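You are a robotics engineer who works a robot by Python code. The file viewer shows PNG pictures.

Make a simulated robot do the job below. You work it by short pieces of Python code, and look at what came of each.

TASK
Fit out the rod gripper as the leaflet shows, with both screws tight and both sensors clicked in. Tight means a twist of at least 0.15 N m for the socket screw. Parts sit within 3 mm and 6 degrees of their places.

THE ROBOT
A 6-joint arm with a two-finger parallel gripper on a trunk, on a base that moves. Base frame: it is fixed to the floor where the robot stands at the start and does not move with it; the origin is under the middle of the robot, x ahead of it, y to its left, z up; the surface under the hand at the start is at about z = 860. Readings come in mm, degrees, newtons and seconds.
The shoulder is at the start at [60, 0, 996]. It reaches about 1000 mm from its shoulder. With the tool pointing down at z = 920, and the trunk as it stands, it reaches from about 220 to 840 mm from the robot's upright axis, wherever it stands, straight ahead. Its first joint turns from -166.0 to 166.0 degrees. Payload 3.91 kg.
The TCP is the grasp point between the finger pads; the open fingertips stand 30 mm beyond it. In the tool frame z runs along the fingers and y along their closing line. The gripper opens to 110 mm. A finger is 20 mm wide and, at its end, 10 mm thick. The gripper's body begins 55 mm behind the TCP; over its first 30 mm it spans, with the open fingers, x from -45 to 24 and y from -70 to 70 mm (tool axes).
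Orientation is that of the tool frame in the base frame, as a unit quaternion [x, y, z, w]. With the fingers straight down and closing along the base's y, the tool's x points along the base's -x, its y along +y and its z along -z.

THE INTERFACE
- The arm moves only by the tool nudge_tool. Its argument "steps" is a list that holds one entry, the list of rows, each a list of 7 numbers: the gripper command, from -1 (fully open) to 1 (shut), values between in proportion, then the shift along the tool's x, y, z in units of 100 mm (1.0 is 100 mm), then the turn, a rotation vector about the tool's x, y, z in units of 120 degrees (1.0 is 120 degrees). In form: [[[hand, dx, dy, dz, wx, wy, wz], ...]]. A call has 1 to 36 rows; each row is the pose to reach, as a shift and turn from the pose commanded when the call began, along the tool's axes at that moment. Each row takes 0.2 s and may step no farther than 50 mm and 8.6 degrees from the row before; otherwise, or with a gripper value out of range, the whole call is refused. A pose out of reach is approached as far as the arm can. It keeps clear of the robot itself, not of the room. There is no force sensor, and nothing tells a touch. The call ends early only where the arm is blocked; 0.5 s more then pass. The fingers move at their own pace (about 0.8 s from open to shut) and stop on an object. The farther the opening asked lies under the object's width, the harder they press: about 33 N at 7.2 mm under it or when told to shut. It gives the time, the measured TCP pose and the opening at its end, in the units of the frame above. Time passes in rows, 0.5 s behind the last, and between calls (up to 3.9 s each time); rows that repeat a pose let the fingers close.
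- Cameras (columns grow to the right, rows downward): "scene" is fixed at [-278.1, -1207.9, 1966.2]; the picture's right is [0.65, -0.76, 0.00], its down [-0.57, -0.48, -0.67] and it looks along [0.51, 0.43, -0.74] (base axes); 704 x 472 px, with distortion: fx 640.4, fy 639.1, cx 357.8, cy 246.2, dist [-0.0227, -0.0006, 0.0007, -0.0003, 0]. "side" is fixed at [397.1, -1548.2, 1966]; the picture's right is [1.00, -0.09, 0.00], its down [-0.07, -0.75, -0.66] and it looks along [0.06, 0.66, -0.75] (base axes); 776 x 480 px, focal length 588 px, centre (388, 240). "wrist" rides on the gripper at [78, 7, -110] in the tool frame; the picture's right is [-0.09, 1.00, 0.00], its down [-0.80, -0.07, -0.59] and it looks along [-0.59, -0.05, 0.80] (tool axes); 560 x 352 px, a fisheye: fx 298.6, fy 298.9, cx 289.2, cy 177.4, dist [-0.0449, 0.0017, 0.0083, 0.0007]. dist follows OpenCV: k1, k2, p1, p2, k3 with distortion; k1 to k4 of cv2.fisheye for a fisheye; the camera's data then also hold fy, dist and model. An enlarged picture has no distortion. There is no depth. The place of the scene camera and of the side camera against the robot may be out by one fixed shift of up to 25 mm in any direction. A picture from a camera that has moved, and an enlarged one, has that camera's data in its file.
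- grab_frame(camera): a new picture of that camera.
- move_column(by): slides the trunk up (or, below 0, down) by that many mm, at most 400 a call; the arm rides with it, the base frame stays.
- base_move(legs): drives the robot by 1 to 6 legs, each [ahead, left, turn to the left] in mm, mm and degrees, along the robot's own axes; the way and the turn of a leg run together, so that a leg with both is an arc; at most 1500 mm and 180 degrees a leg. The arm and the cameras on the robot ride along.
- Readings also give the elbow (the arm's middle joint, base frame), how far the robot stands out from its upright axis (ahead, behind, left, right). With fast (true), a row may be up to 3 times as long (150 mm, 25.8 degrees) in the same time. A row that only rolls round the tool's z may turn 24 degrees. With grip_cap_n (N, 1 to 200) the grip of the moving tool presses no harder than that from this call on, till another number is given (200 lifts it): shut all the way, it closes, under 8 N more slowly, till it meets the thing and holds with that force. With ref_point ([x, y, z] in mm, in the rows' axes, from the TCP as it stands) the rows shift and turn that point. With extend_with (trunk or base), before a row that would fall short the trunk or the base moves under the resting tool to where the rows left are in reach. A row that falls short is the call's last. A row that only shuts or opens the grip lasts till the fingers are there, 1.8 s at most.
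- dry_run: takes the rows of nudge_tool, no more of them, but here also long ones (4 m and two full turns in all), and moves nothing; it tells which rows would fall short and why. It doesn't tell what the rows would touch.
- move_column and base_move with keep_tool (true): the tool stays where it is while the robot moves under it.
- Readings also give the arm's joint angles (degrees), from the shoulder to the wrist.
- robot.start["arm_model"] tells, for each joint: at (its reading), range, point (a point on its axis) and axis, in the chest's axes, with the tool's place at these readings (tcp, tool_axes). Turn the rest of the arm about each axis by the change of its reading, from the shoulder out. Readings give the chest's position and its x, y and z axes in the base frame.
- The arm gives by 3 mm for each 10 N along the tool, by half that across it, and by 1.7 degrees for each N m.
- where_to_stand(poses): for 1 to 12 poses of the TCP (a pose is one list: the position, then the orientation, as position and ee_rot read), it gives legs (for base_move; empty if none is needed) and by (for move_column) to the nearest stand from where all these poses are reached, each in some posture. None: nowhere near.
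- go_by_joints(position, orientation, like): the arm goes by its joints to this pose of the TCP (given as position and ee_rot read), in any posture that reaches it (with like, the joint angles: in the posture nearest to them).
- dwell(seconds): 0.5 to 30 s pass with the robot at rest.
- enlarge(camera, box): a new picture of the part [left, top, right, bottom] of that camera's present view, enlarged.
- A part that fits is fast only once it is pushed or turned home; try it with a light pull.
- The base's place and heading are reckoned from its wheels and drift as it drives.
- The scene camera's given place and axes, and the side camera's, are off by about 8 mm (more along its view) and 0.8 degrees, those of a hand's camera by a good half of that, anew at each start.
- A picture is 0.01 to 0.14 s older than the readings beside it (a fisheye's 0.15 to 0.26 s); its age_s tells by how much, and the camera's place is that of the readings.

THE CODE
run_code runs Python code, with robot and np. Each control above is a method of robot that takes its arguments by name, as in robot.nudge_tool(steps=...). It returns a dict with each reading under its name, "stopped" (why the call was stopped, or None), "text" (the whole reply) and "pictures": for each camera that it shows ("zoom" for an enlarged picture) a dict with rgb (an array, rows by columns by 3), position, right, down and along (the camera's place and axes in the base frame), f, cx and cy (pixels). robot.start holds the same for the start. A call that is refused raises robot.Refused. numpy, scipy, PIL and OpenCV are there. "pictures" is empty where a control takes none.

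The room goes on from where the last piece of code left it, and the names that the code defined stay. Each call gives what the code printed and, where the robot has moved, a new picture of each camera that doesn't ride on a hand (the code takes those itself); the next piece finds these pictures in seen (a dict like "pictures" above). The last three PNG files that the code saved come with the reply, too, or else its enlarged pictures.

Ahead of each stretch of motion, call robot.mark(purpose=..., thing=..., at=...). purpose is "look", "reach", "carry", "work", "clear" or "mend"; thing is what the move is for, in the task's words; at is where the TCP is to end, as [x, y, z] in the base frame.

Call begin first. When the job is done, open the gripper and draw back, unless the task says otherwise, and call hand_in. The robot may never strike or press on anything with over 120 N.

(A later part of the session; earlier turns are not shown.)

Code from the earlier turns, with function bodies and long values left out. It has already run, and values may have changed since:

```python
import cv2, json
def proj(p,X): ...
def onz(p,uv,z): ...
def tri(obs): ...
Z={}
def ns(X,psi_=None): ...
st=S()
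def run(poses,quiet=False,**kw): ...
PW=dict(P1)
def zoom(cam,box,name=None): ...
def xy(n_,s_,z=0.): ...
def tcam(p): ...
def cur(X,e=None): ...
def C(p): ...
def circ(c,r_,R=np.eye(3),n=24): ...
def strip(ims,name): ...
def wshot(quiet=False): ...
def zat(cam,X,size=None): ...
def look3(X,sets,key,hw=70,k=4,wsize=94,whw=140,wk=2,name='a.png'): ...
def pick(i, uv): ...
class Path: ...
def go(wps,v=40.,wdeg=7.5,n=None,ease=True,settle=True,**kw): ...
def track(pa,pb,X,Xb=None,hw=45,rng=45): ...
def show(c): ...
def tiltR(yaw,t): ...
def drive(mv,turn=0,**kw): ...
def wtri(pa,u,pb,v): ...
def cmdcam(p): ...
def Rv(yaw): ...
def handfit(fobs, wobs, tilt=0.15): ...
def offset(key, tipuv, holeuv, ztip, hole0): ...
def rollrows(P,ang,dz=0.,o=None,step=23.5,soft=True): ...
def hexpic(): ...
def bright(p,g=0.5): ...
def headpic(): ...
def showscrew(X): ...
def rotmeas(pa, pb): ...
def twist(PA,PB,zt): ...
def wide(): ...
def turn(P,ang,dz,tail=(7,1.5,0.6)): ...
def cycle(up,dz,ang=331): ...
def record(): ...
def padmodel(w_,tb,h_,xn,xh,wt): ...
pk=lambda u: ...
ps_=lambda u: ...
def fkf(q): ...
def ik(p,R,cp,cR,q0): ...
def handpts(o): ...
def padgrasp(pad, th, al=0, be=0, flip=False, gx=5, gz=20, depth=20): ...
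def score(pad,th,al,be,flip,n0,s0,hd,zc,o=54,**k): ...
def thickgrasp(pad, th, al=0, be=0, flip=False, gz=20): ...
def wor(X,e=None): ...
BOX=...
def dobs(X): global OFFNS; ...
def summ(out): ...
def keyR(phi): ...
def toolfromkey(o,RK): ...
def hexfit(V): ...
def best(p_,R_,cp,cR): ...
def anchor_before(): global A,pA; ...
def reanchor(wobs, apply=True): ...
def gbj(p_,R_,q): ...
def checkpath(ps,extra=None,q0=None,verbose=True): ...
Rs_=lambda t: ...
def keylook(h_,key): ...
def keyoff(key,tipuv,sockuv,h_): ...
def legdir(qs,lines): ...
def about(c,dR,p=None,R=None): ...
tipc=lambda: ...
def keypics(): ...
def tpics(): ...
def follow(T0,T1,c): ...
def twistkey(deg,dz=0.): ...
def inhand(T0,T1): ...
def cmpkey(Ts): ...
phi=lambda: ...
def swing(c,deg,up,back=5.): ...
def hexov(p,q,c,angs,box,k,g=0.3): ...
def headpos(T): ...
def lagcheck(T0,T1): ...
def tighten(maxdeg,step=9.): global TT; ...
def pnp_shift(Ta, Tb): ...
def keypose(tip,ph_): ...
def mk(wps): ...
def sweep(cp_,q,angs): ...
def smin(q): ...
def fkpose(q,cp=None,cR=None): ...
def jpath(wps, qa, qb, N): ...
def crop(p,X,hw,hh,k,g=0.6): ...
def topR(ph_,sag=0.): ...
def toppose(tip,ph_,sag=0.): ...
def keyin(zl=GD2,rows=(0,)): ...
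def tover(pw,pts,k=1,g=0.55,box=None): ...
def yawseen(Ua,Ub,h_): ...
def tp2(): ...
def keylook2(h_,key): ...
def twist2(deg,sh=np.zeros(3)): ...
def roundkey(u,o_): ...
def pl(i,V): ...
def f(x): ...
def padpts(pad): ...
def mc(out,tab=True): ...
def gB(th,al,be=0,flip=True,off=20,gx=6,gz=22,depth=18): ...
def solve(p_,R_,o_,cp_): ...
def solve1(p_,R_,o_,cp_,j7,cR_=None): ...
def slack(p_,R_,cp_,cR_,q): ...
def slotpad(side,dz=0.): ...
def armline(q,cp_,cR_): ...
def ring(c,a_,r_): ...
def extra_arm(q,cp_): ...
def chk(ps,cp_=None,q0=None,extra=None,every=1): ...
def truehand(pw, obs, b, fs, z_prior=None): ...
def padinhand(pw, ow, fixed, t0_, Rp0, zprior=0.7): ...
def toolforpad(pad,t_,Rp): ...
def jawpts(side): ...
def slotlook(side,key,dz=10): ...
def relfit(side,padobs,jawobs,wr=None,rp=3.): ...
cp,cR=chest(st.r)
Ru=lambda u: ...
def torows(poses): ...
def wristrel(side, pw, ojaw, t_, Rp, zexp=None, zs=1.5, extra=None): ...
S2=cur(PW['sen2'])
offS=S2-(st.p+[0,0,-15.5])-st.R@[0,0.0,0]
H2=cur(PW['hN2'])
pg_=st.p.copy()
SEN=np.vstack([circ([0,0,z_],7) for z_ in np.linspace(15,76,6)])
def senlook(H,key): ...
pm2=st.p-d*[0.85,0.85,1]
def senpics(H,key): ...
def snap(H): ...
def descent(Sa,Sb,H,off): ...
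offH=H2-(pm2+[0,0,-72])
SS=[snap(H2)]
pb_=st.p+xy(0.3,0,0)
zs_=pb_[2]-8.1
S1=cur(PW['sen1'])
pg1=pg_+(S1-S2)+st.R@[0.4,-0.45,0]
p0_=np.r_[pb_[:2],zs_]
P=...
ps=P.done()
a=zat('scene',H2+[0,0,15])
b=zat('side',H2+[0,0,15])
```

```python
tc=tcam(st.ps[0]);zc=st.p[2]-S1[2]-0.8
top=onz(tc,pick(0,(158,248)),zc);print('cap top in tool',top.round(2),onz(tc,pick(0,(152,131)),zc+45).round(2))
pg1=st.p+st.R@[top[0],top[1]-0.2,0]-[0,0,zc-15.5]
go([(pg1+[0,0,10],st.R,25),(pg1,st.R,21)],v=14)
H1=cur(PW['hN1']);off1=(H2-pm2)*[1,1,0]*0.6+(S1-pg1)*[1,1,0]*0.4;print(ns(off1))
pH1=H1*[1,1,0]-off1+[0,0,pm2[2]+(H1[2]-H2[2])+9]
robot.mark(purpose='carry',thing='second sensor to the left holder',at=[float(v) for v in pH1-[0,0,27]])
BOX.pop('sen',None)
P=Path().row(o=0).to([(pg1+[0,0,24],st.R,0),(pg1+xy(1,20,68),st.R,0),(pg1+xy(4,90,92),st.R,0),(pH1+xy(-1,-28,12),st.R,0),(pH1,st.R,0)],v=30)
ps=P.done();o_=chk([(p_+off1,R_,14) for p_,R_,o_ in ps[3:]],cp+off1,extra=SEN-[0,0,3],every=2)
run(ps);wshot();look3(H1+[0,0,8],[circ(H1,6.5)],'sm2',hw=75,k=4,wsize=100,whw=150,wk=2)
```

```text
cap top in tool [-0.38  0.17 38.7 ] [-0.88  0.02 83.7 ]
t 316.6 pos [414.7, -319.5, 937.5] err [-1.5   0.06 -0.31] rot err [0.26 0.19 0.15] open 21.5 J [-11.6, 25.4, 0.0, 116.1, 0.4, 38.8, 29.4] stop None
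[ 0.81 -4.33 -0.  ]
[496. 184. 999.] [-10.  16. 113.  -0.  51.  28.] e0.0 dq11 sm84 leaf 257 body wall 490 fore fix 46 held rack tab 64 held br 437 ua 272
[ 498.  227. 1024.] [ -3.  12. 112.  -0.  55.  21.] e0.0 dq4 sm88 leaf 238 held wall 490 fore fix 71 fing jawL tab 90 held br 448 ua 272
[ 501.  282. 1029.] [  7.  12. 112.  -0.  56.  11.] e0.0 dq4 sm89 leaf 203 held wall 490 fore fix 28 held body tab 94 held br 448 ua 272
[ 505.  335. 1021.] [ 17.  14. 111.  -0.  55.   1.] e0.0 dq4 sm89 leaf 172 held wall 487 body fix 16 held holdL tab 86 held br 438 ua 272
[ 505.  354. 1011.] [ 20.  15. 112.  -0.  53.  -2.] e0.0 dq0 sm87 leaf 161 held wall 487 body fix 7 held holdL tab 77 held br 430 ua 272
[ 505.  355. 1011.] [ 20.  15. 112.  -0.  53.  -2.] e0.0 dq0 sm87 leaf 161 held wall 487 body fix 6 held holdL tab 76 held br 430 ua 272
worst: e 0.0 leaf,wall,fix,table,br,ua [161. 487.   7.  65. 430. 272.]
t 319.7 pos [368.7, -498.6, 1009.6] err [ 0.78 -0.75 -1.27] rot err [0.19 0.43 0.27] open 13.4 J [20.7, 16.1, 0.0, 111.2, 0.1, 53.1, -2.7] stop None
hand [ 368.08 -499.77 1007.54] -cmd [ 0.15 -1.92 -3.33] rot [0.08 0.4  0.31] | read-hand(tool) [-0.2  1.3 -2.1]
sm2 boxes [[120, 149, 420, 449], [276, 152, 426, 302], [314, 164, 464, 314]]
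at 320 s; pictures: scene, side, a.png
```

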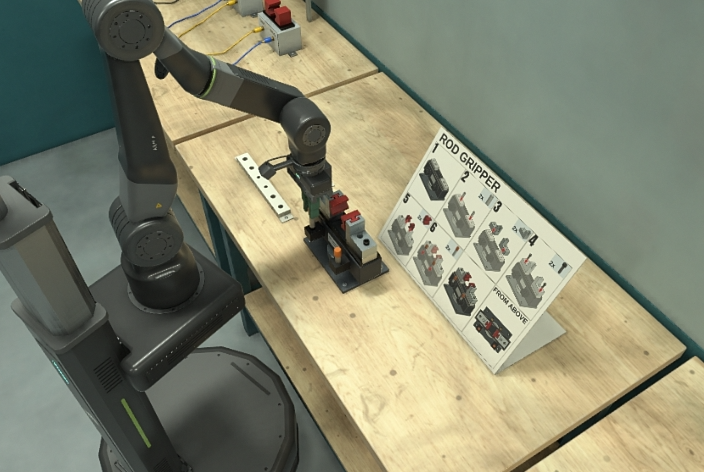

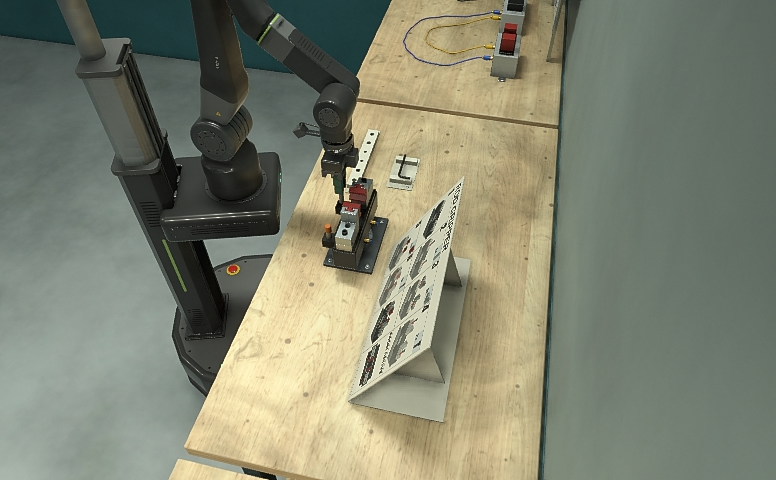

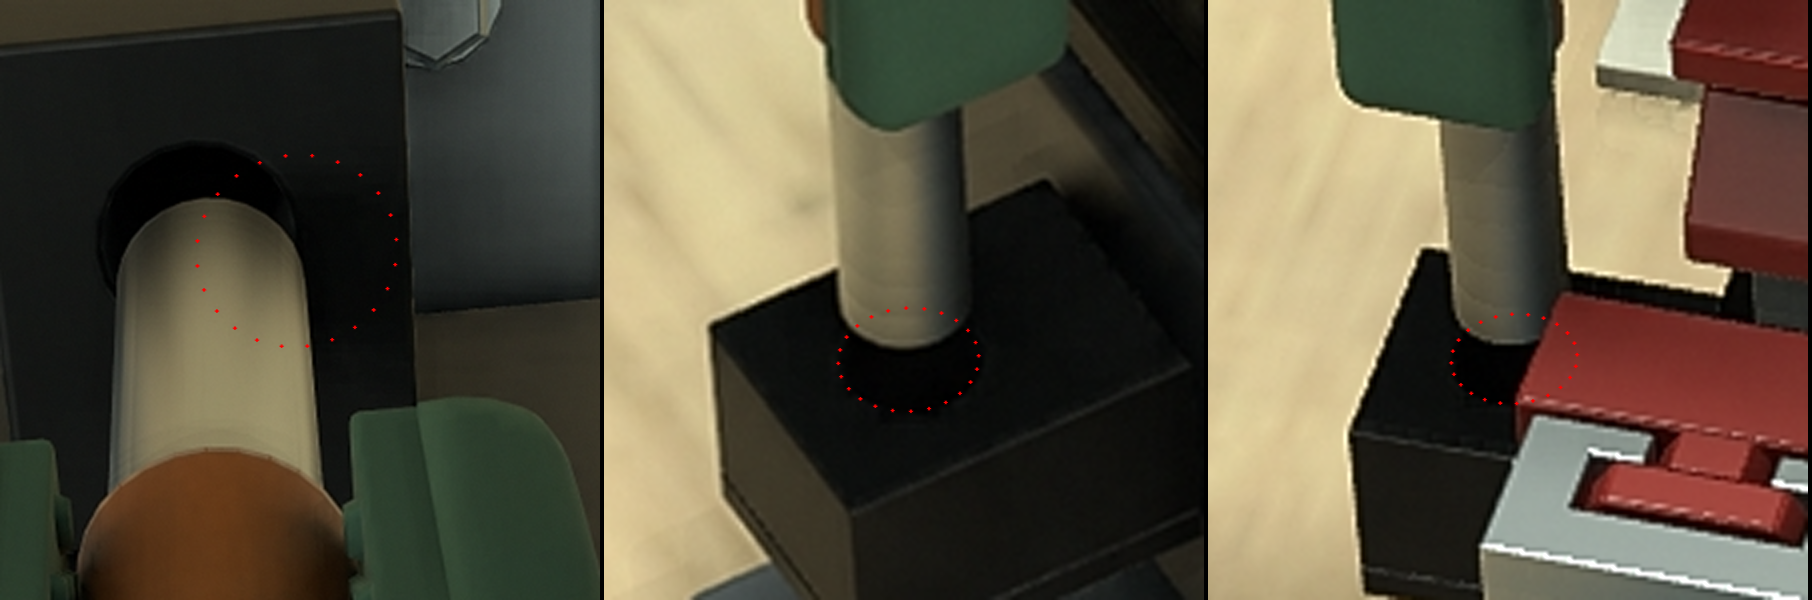

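```python
d=offset('sm2',[(211,283),(905.5,300),(1511,300)],[(199,236),(909,360),(1514,359)],72,H1)
p1=st.p-d+[0,0,1.5]
robot.mark(purpose='work',thing='second sensor into the left holder',at=[float(v) for v in p1-[0,0,20]])
Path().row(st.p-d*[0.7,0.7,0.3]).row(p1+[0,0,1.2]).row(p1+[0,0,0.03]).row(p1).run();wshot();senlook(H1,'sm3')
```

```text
tip in tool [ 0.19  0.54 72.  ] tip - hole (n,s,z) [ 0.12 -0.58  7.8 ] res [ 0.3 -0.1 -0.8 -0.5  0.4  0.7]
t 320.7 pos [368.2, -499.2, 1003.8] err [ 0.58 -0.83 -0.78] rot err [0.15 0.21 0.15] open 13.4 J [20.9, 16.8, 0.0, 111.5, 0.1, 52.0, -2.9] stop None
hand [ 369.13 -499.5  1002.5 ] -cmd [ 1.5  -1.14 -2.08] rot [0.2  0.23 0.34] | read-hand(tool) [ 1.   0.  -1.3]
at 321 s; pictures: scene, side, a.png
```

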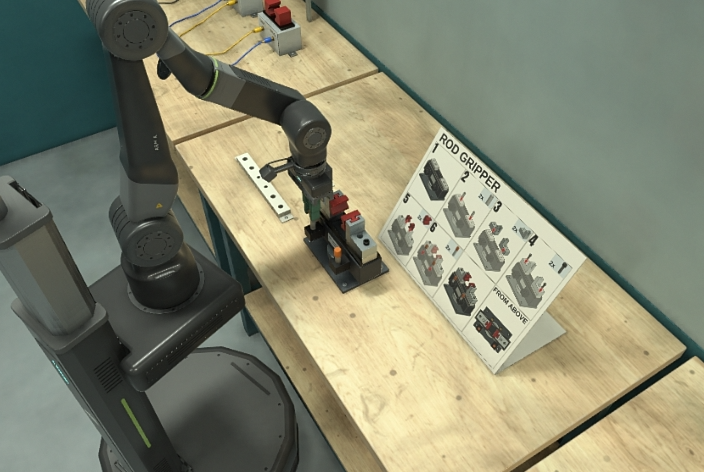

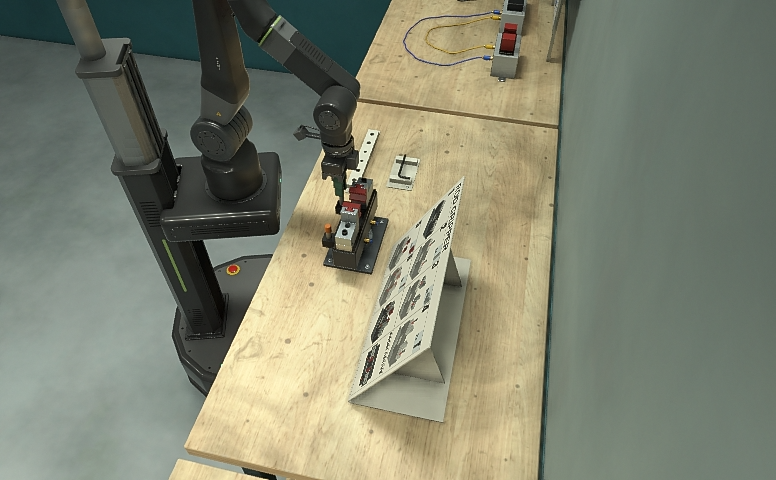

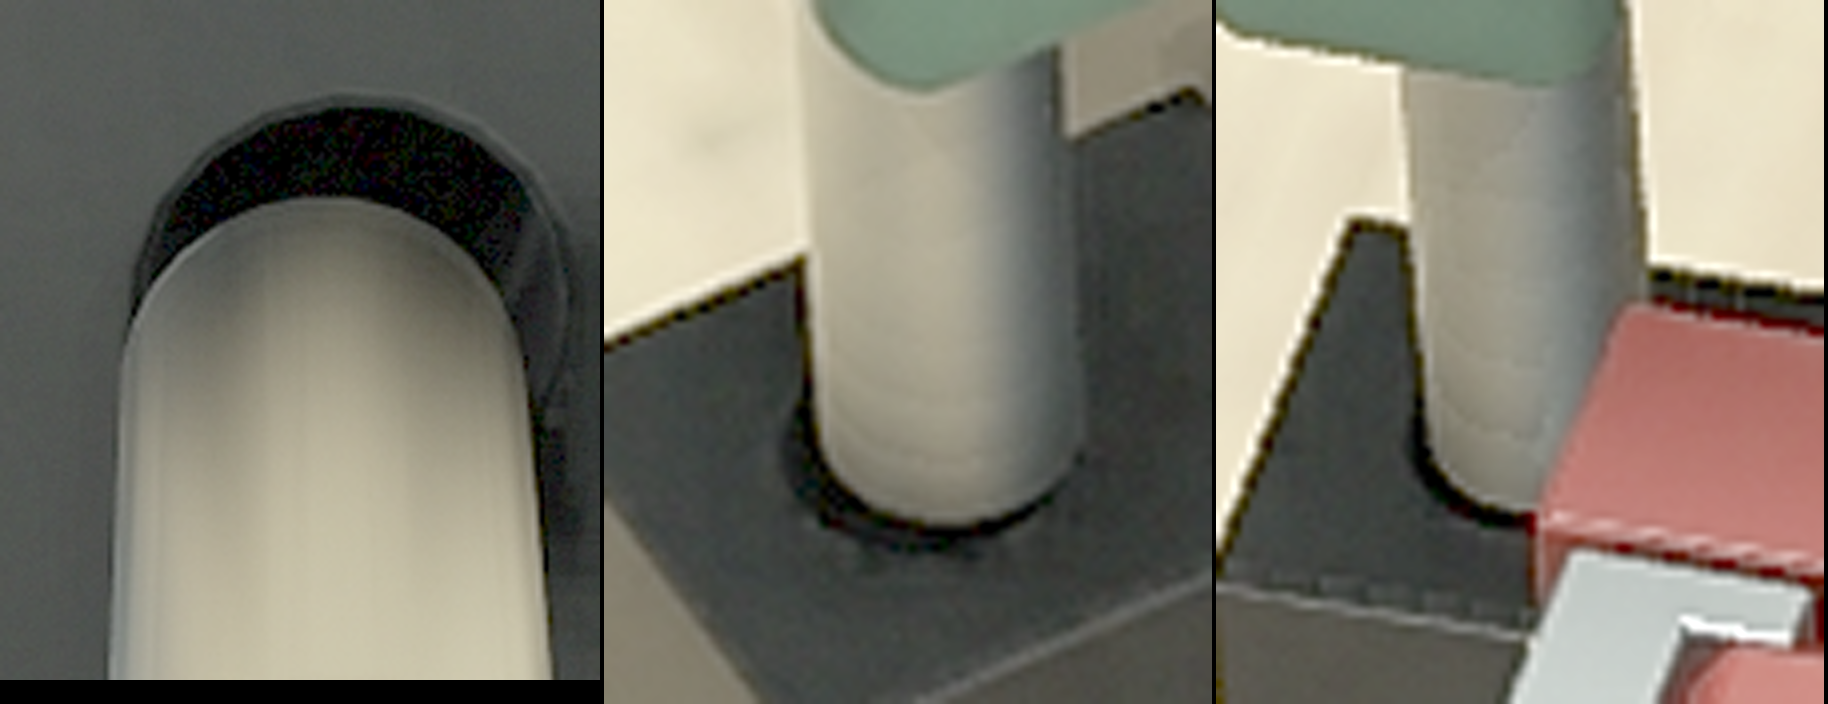

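```python
d=offset('sm3',[(323,382),(951,427),(1543,425)],[(352,297),(928,444),(1536,436)],72,H1)
pm1=st.p-d*[0.85,0.85,1]
P=Path().row(pm1+[0,0,d[2]*0.9]).row(pm1+[0,0,d[2]*0.4])
for z_ in (1,3,6,8.5,10,10.05):P.row(pm1-[0,0,z_])
P.run();wshot();senpics(H1,'sm4')
```

```text
tip in tool [ 0.11  0.52 72.  ] tip - hole (n,s,z) [1.21 1.13 2.28] res [ 0.8  2.3  1.7 -1.9  1.2 -0.2]
t 322.4 pos [366.1, -498.5, 991.3] err [-0.85 -1.37 -0.95] rot err [0.02 0.11 0.15] open 13.4 J [20.7, 18.0, 0.0, 112.7, 0.0, 49.5, -2.5] stop None
hand [ 367.95 -498.05  989.94] -cmd [ 1.   -0.92 -2.3 ] rot [0.08 0.17 0.33] | read-hand(tool) [ 1.6 -1.  -1.4]
at 322 s; pictures: scene, side, a.png
```

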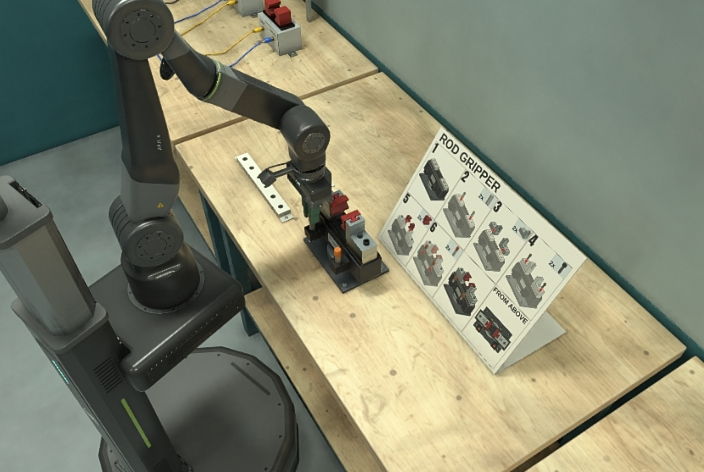

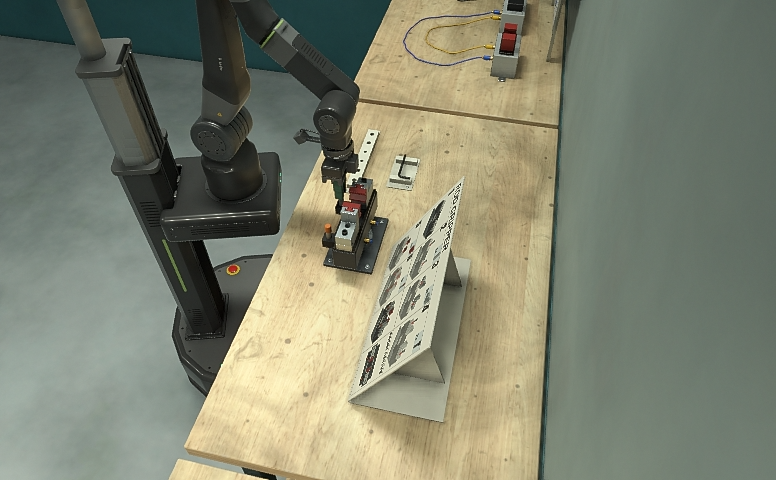

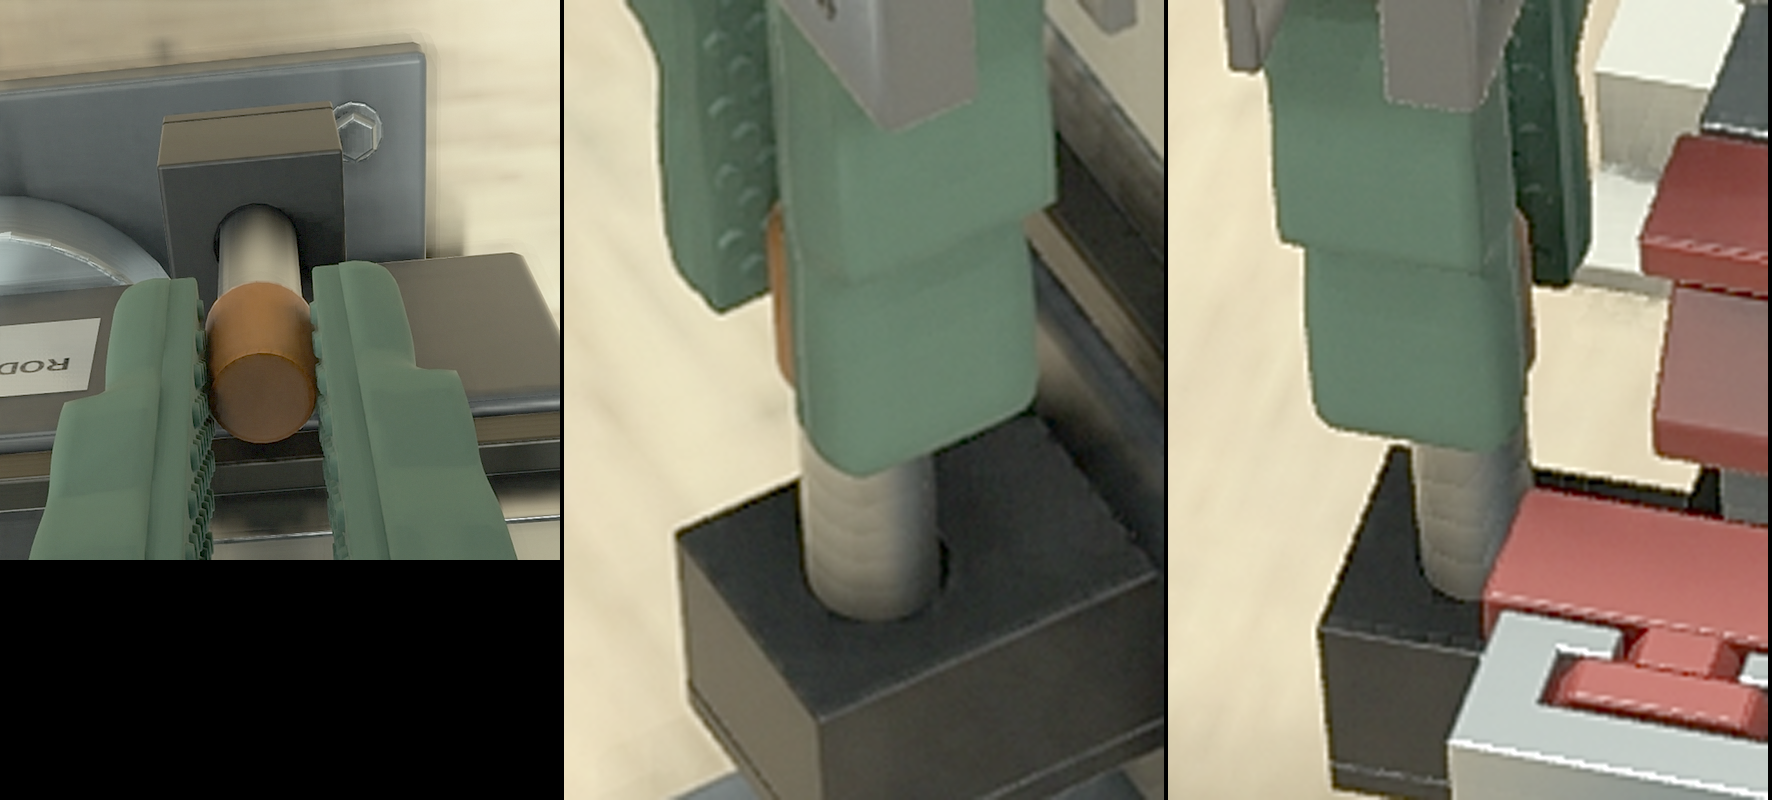

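```python
offH=(H1-pm1)*[1,1,0];SS=[snap(H1)];pb_=st.p+xy(0.4,0,0)
P=Path()
for z_ in (3,7,11,14,14.5,14.51):P.row(pb_-[0,0,z_])
P.run();wshot(True);SS.append(snap(H1));dz=descent(SS[0],SS[-1],H1,offH)
senpics(H1,'sm5')
```

```text
t 323.7 pos [368.1, -498.8, 983.3] err [ 0.77 -1.55  5.56] rot err [0.04 0.23 0.15] open 13.4 J [20.7, 19.4, 0.0, 113.0, 0.0, 48.0, -2.6] stop None
cmd dz -14.5 seen [[-8.4, 0.94], [-6.63, 0.66]] read -8.0 cap shift px (1, 0) open 13.4
at 324 s; pictures: scene, side, a.png
```

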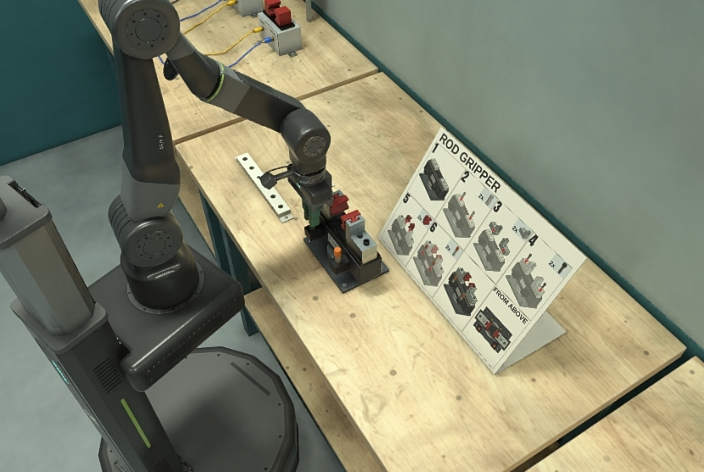

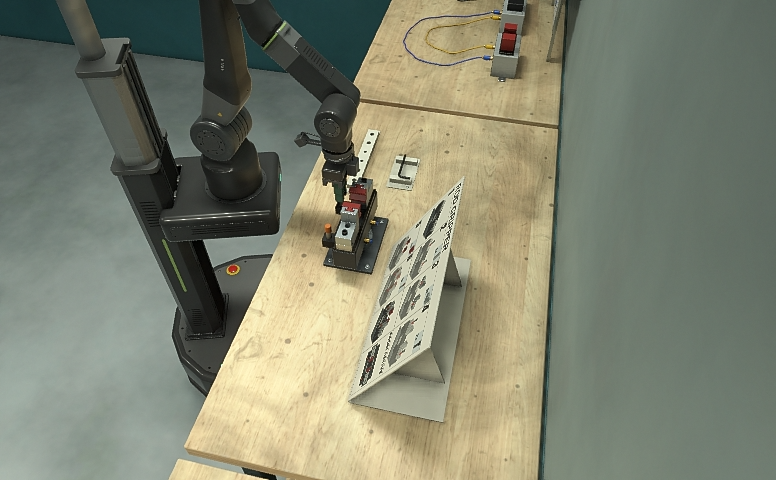

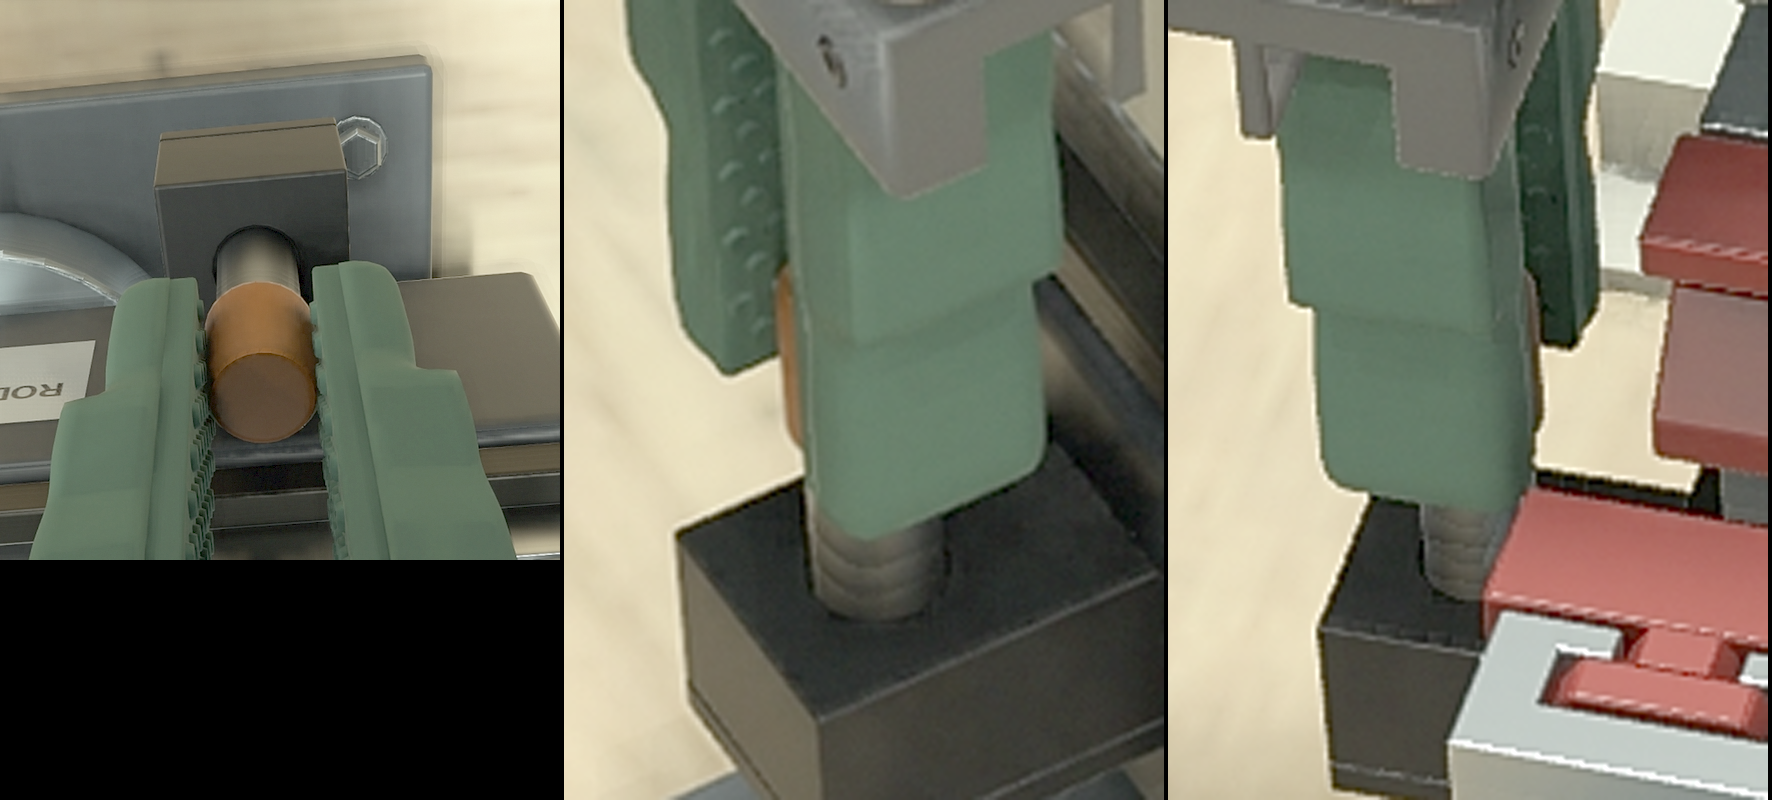

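```python
zs_=pb_[2]-8.2
Path().row(np.r_[pb_[:2],zs_-2]).row(np.r_[pb_[:2],zs_+1]).row(np.r_[pb_[:2],zs_+2.4]).row(np.r_[pb_[:2],zs_+2.41]).run();wshot(True);SS.append(snap(H1));descent(SS[0],SS[-1],H1,offH);senpics(H1,'sm6')
```

```text
t 324.8 pos [367.3, -496.9, 987.4] err [-0.03  0.35  0.94] rot err [0.15 0.21 0.15] open 13.4 J [20.7, 18.8, 0.0, 113.0, 0.1, 48.5, -2.6] stop None
cmd dz -5.8 seen [[-5.61, 0.96], [-4.9, 0.8]] read -3.9 cap shift px (1, 0) open 13.4
at 325 s; pictures: scene, side, a.png
```

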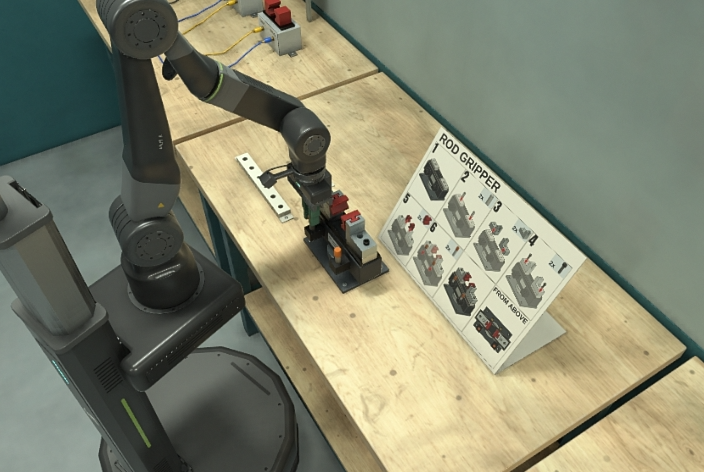

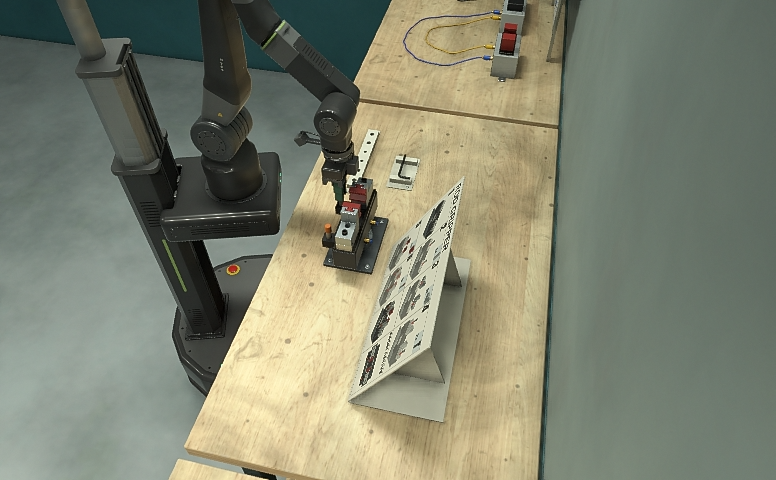

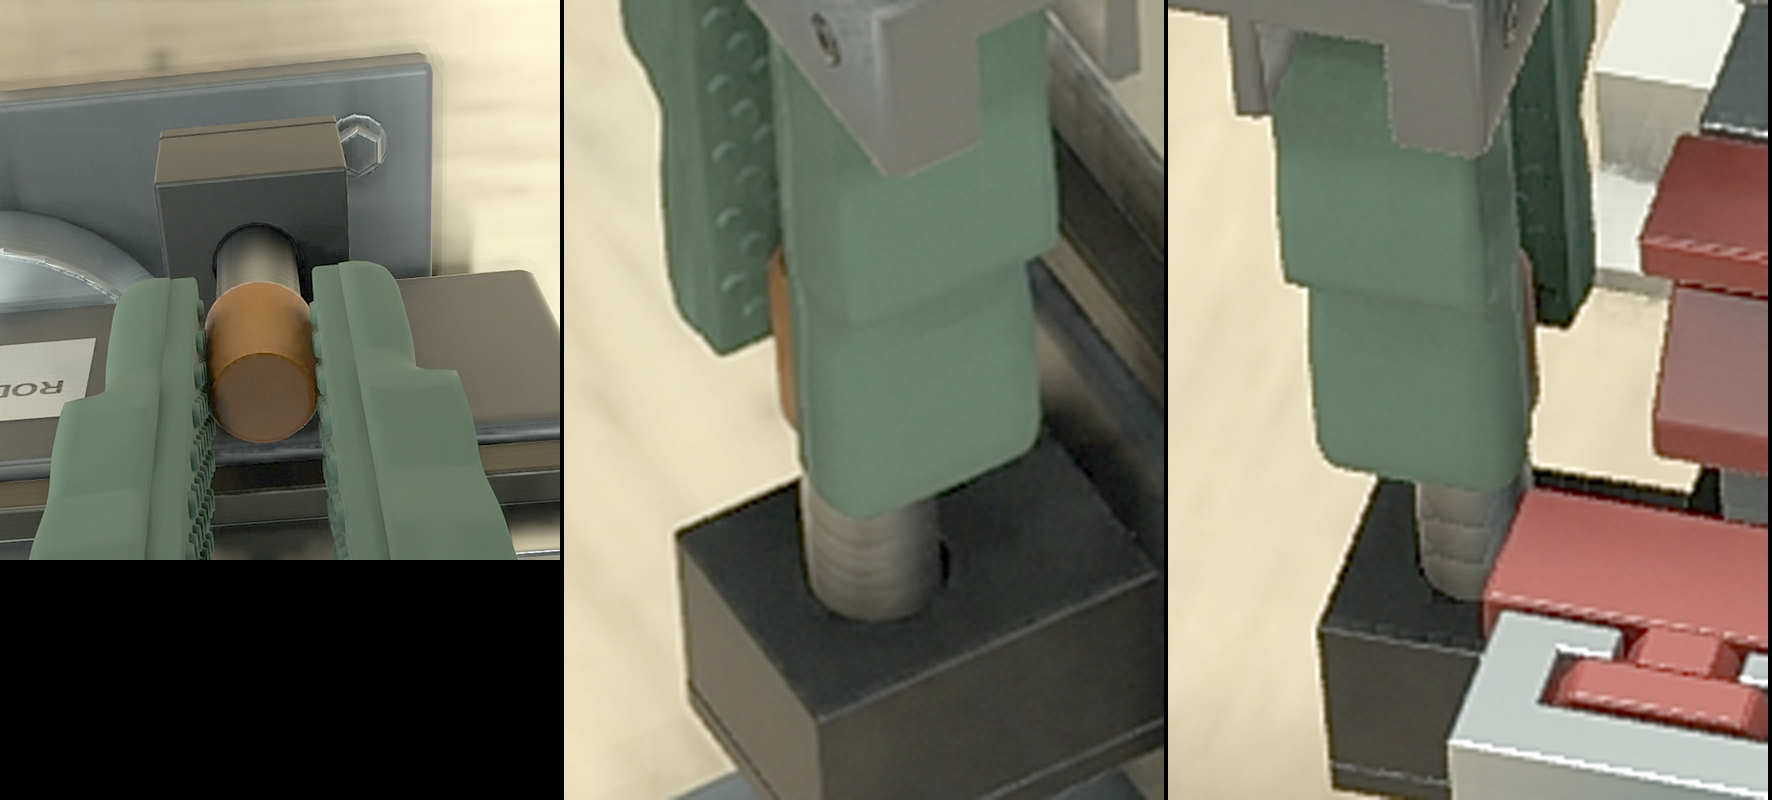

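```python
robot.mark(purpose='mend',thing='second sensor, press home again',at=[float(v) for v in np.r_[pb_[:2],zs_]])
pb2=pb_+xy(0.2,0,0);P=Path()
for z_ in (8,11,14,15.8,15.8,15.81):P.row(pb2-[0,0,z_])
P.run();wshot(True);SS.append(snap(H1));descent(SS[0],SS[-1],H1,offH)
zs_=pb_[2]-8.3
Path().row(np.r_[pb2[:2],zs_-3]).row(np.r_[pb2[:2],zs_]).row(np.r_[pb2[:2],zs_+1.3]).row(np.r_[pb2[:2],zs_+1.31]).run();wshot(True);SS.append(snap(H1));descent(SS[0],SS[-1],H1,offH);senpics(H1,'sm7')
```

```text
t 326.0 pos [368.9, -498.1, 983.9] err [ 1.38 -0.78  7.46] rot err [0.02 0.11 0.15] open 13.4 J [20.7, 19.3, 0.0, 113.1, 0.0, 47.8, -2.5] stop None
cmd dz -15.8 seen [[-8.82, 0.95], [-6.81, 0.66]] read -7.4 cap shift px (1, 0) open 13.4
t 326.9 pos [369.0, -498.2, 984.1] err [ 1.48 -0.88 -1.16] rot err [0.04 0.23 0.15] open 13.4 J [20.6, 19.1, 0.0, 113.2, 0.0, 48.0, -2.5] stop None
cmd dz -7.0 seen [[-8.35, 0.94], [-6.51, 0.66]] read -7.2 cap shift px (1, 0) open 13.4
at 327 s; pictures: scene, side, a.png
```

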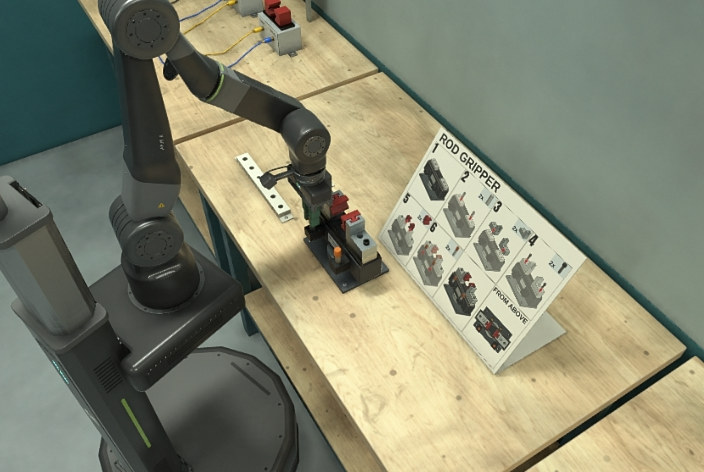

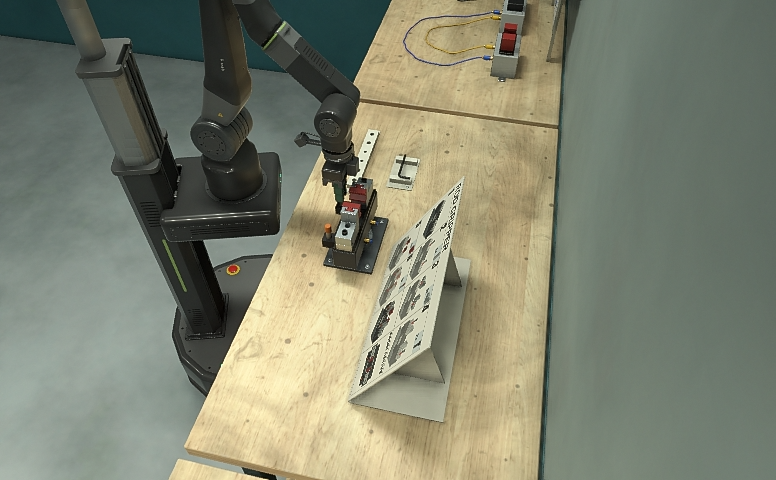

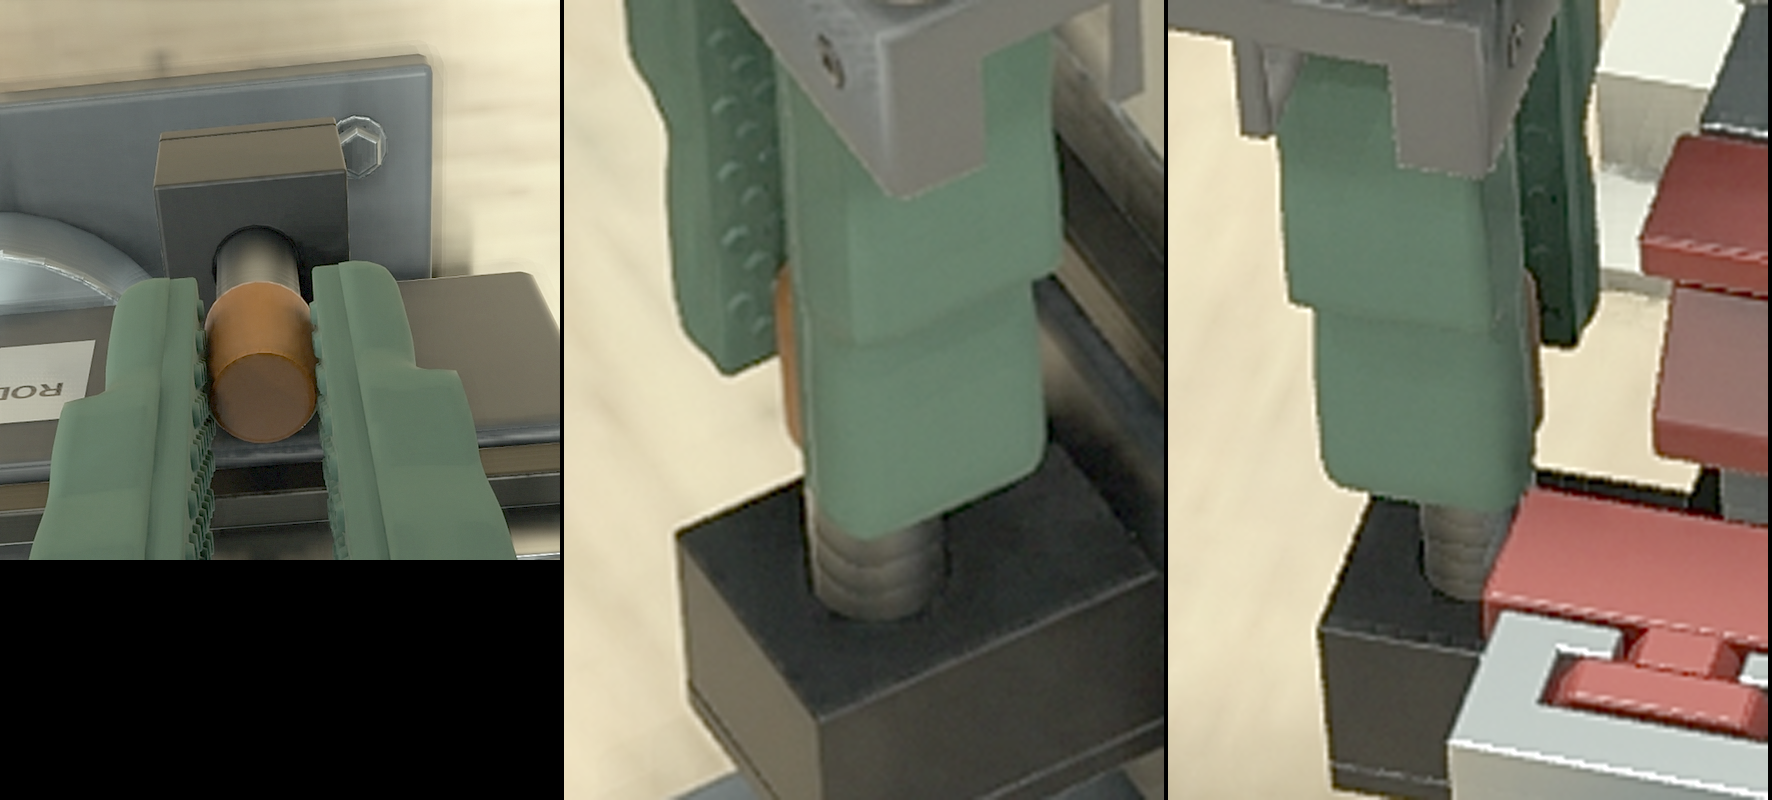

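```python
p0_=np.r_[pb2[:2],zs_-0.6];pEnd=xy(440,250,1120)
BOX['senL']=[(504,519),(358,373),(928,970)]
robot.mark(purpose='clear',thing='second sensor and the finished rod gripper',at=[float(v) for v in pEnd])
P=Path().row(p0_).row(o=22).to([(p0_+[0,0,24],st.R,28),(p0_+xy(-14,-20,70),st.R,60),(pEnd,st.R,100)],v=34)
ps=P.done();chk([(p_+offH,R_,o_) for p_,R_,o_ in ps[3:]],cp+offH,every=2)
run(ps);wshot()
Xc=(H1+H2)/2+xy(35,0,40);a=zat('scene',Xc,150);b=zat('side',Xc,160);Z['sc_end'],Z['si_end']=a,b
strip([cv2.resize(bright(a,0.8),None,fx=1.3,fy=1.3,interpolation=cv2.INTER_CUBIC),cv2.resize(bright(b,0.8),None,fx=1.3,fy=1.3,interpolation=cv2.INTER_CUBIC)],'a.png')
ims=[];st.bx=[[0,0,-4,0]];st.ks=[1];st.ps=[None]
for H in(H1,H2):
    for cam in('scene','side'):
        q=zat(cam,H+[0,0,20]);c_,bx_=crop(q,H+[0,0,20],55,75,4);ims.append(c_);st.bx.append(bx_);st.ks.append(4);st.ps.append(q)
strip(ims,'b.png')
```

```text
[ 503.  351. 1024.] [ 20.  13. 111.  -0.  56.  -1.] e0.0 dq7 sm89 leaf 183 fing wall 489 body fix 20 fing padL tab 133 fing br 438 ua 269
[ 482.  318. 1074.] [ 13.   5. 110.  -0.  65.   5.] e0.0 dq4 sm94 leaf 228 fing wall 510 body fix 51 fing padL tab 182 fing br 475 ua 268
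[ 455.  270. 1110.] [  3.  -2. 110.  -0.  72.  16.] e0.0 dq6 sm94 leaf 276 fing wall 535 fore fix 100 fing postL tab 218 fing br 501 ua 268
[ 442.  247. 1120.] [ -3.  -5. 110.  -0.  74.  22.] e0.0 dq1 sm93 leaf 297 fing wall 545 fore fix 123 fing postL tab 228 fing br 507 ua 268
[ 442.  246. 1120.] [ -3.  -5. 110.  -0.  75.  22.] e0.0 dq0 sm93 leaf 298 fing wall 545 fore fix 123 fing postL tab 228 fing br 507 ua 268
worst: e 0.0 leaf,wall,fix,table,br,ua [183. 489.  21. 133. 438. 268.]
t 329.9 pos [340.7, -376.3, 1118.9] err [ 0.14 -1.97 -1.1 ] rot err [0.15 0.21 0.04] open 99.1 J [-2.4, -4.0, 0.0, 109.8, 0.2, 74.3, 20.6] stop None
hand [ 340.63 -376.52 1117.93] -cmd [ 0.07 -2.19 -2.07] rot [0.23 0.19 0.19] | read-hand(tool) [ 0.   0.2 -1. ]
at 330 s; pictures: scene, side, a.png, b.png
```

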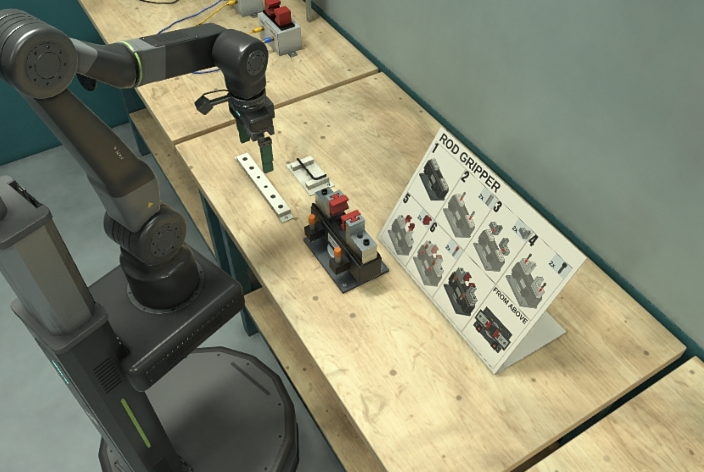

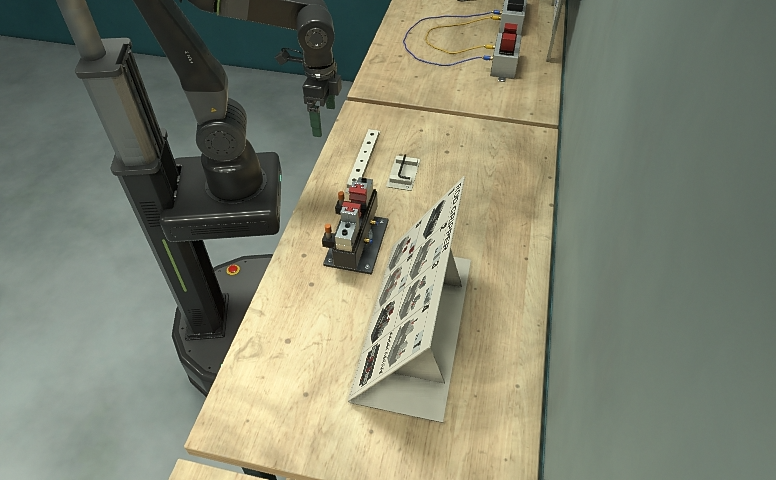

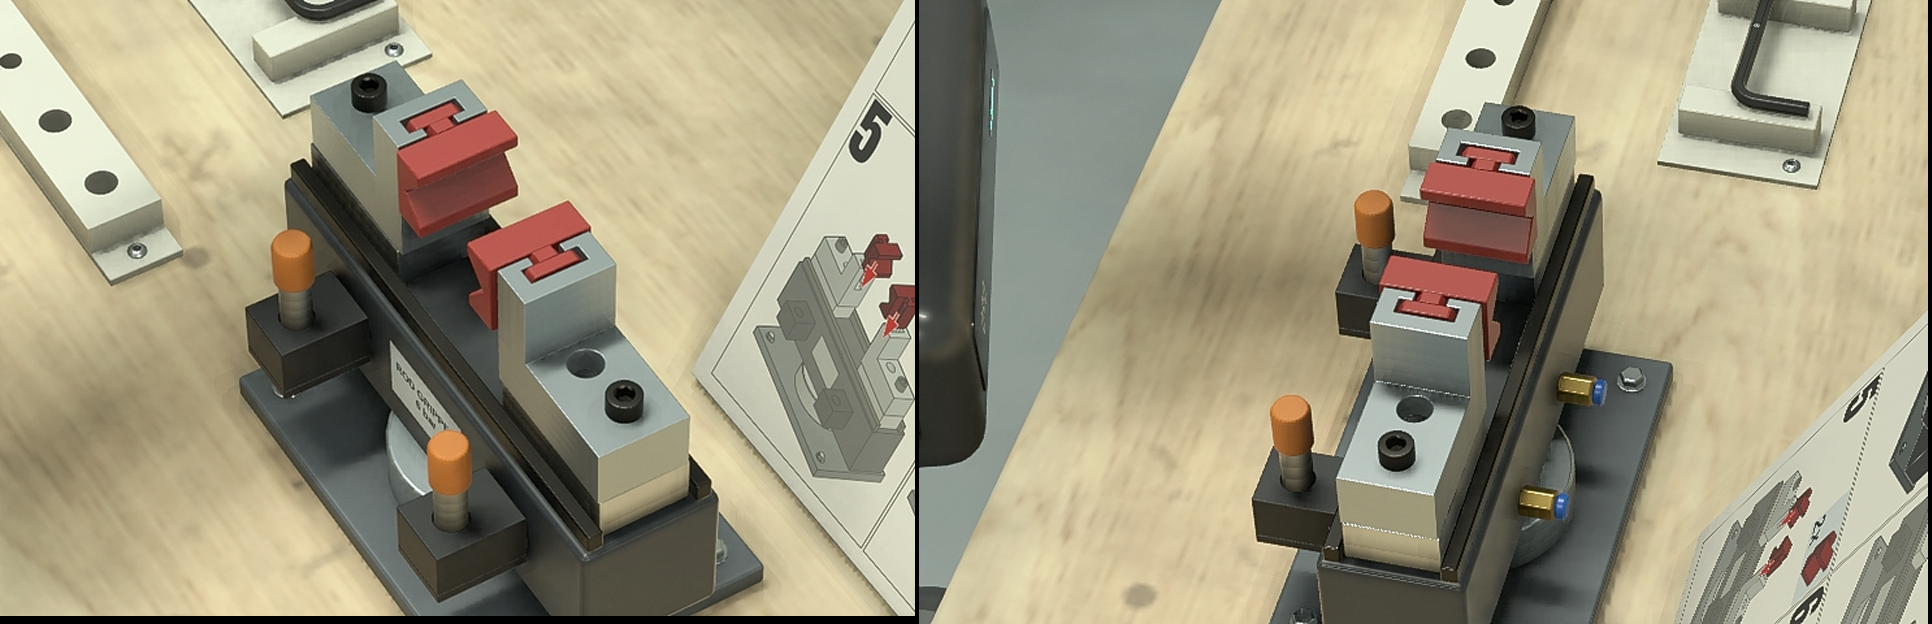

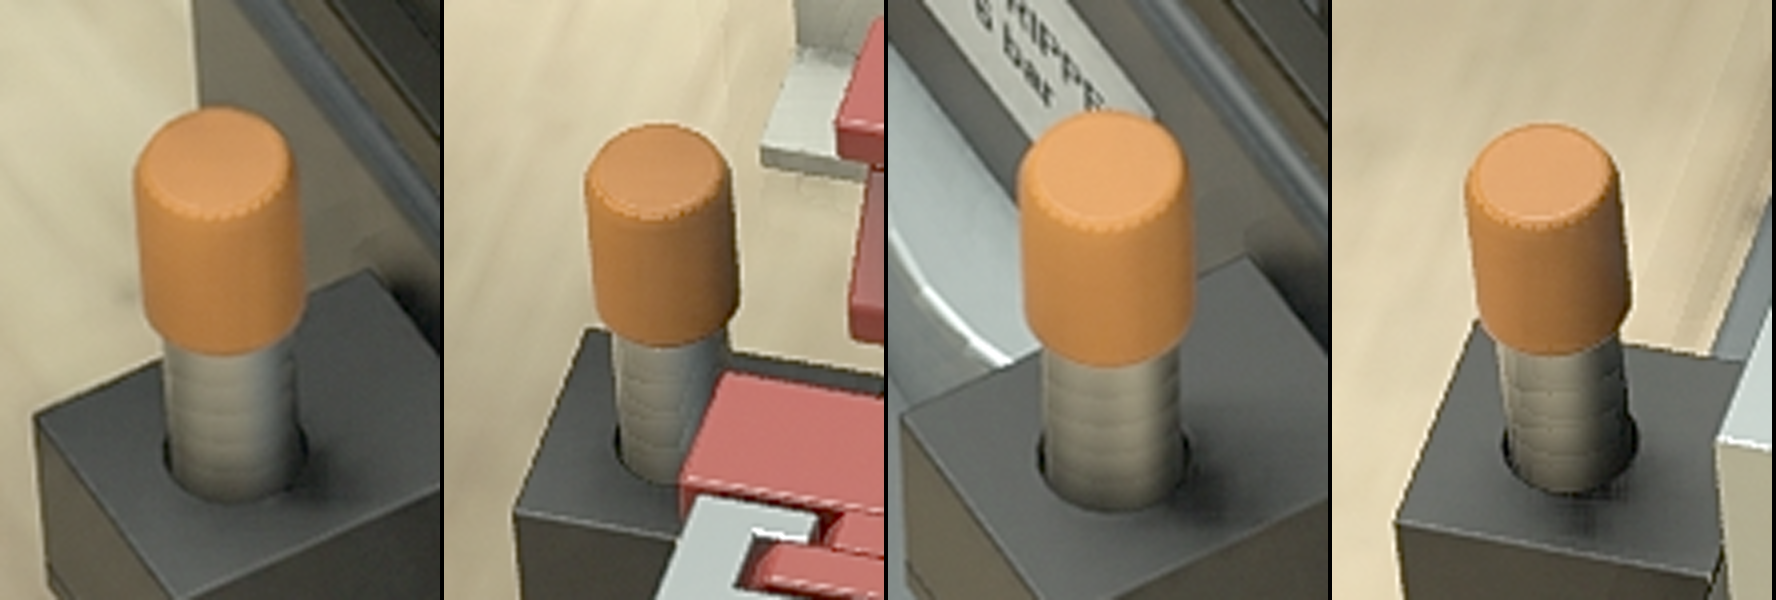

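```python
for H,i,(t1,t2),(h1_,h2_) in((H1,1,((215,161),(658,170)),((236,452),(678,440))),(H2,3,((1104,165),(1542,173)),((1113,460),(1572,446)))):
    T_=tri([(C(st.ps[i]),pick(i,t1)),(C(st.ps[i+1]),pick(i+1,t2))])[0];B_=tri([(C(st.ps[i]),pick(i,h1_)),(C(st.ps[i+1]),pick(i+1,h2_))])[0]
    print('cap top over hole (n,s,z)',ns(T_-B_).round(1),'top z',T_[2].round(1))
ims=[]
for cam in('scene','side'):
    A_=np.asarray(robot.start['pictures'][cam]['rgb']).astype(np.float32);B_=np.asarray(robot.grab_frame(camera=cam)['pictures'][cam]['rgb']).astype(np.float32)
    B_*=np.median(A_)/np.median(B_);ims.append(np.clip(np.abs(A_-B_)*3,0,255).astype(np.uint8))
strip(ims,'a.png')
```

```text
cap top over hole (n,s,z) [ 0.2 -0.6 38.4] top z 968.1
cap top over hole (n,s,z) [ 0.1 -0.4 39.4] top z 968.3
at 330 s; pictures: a.png
```

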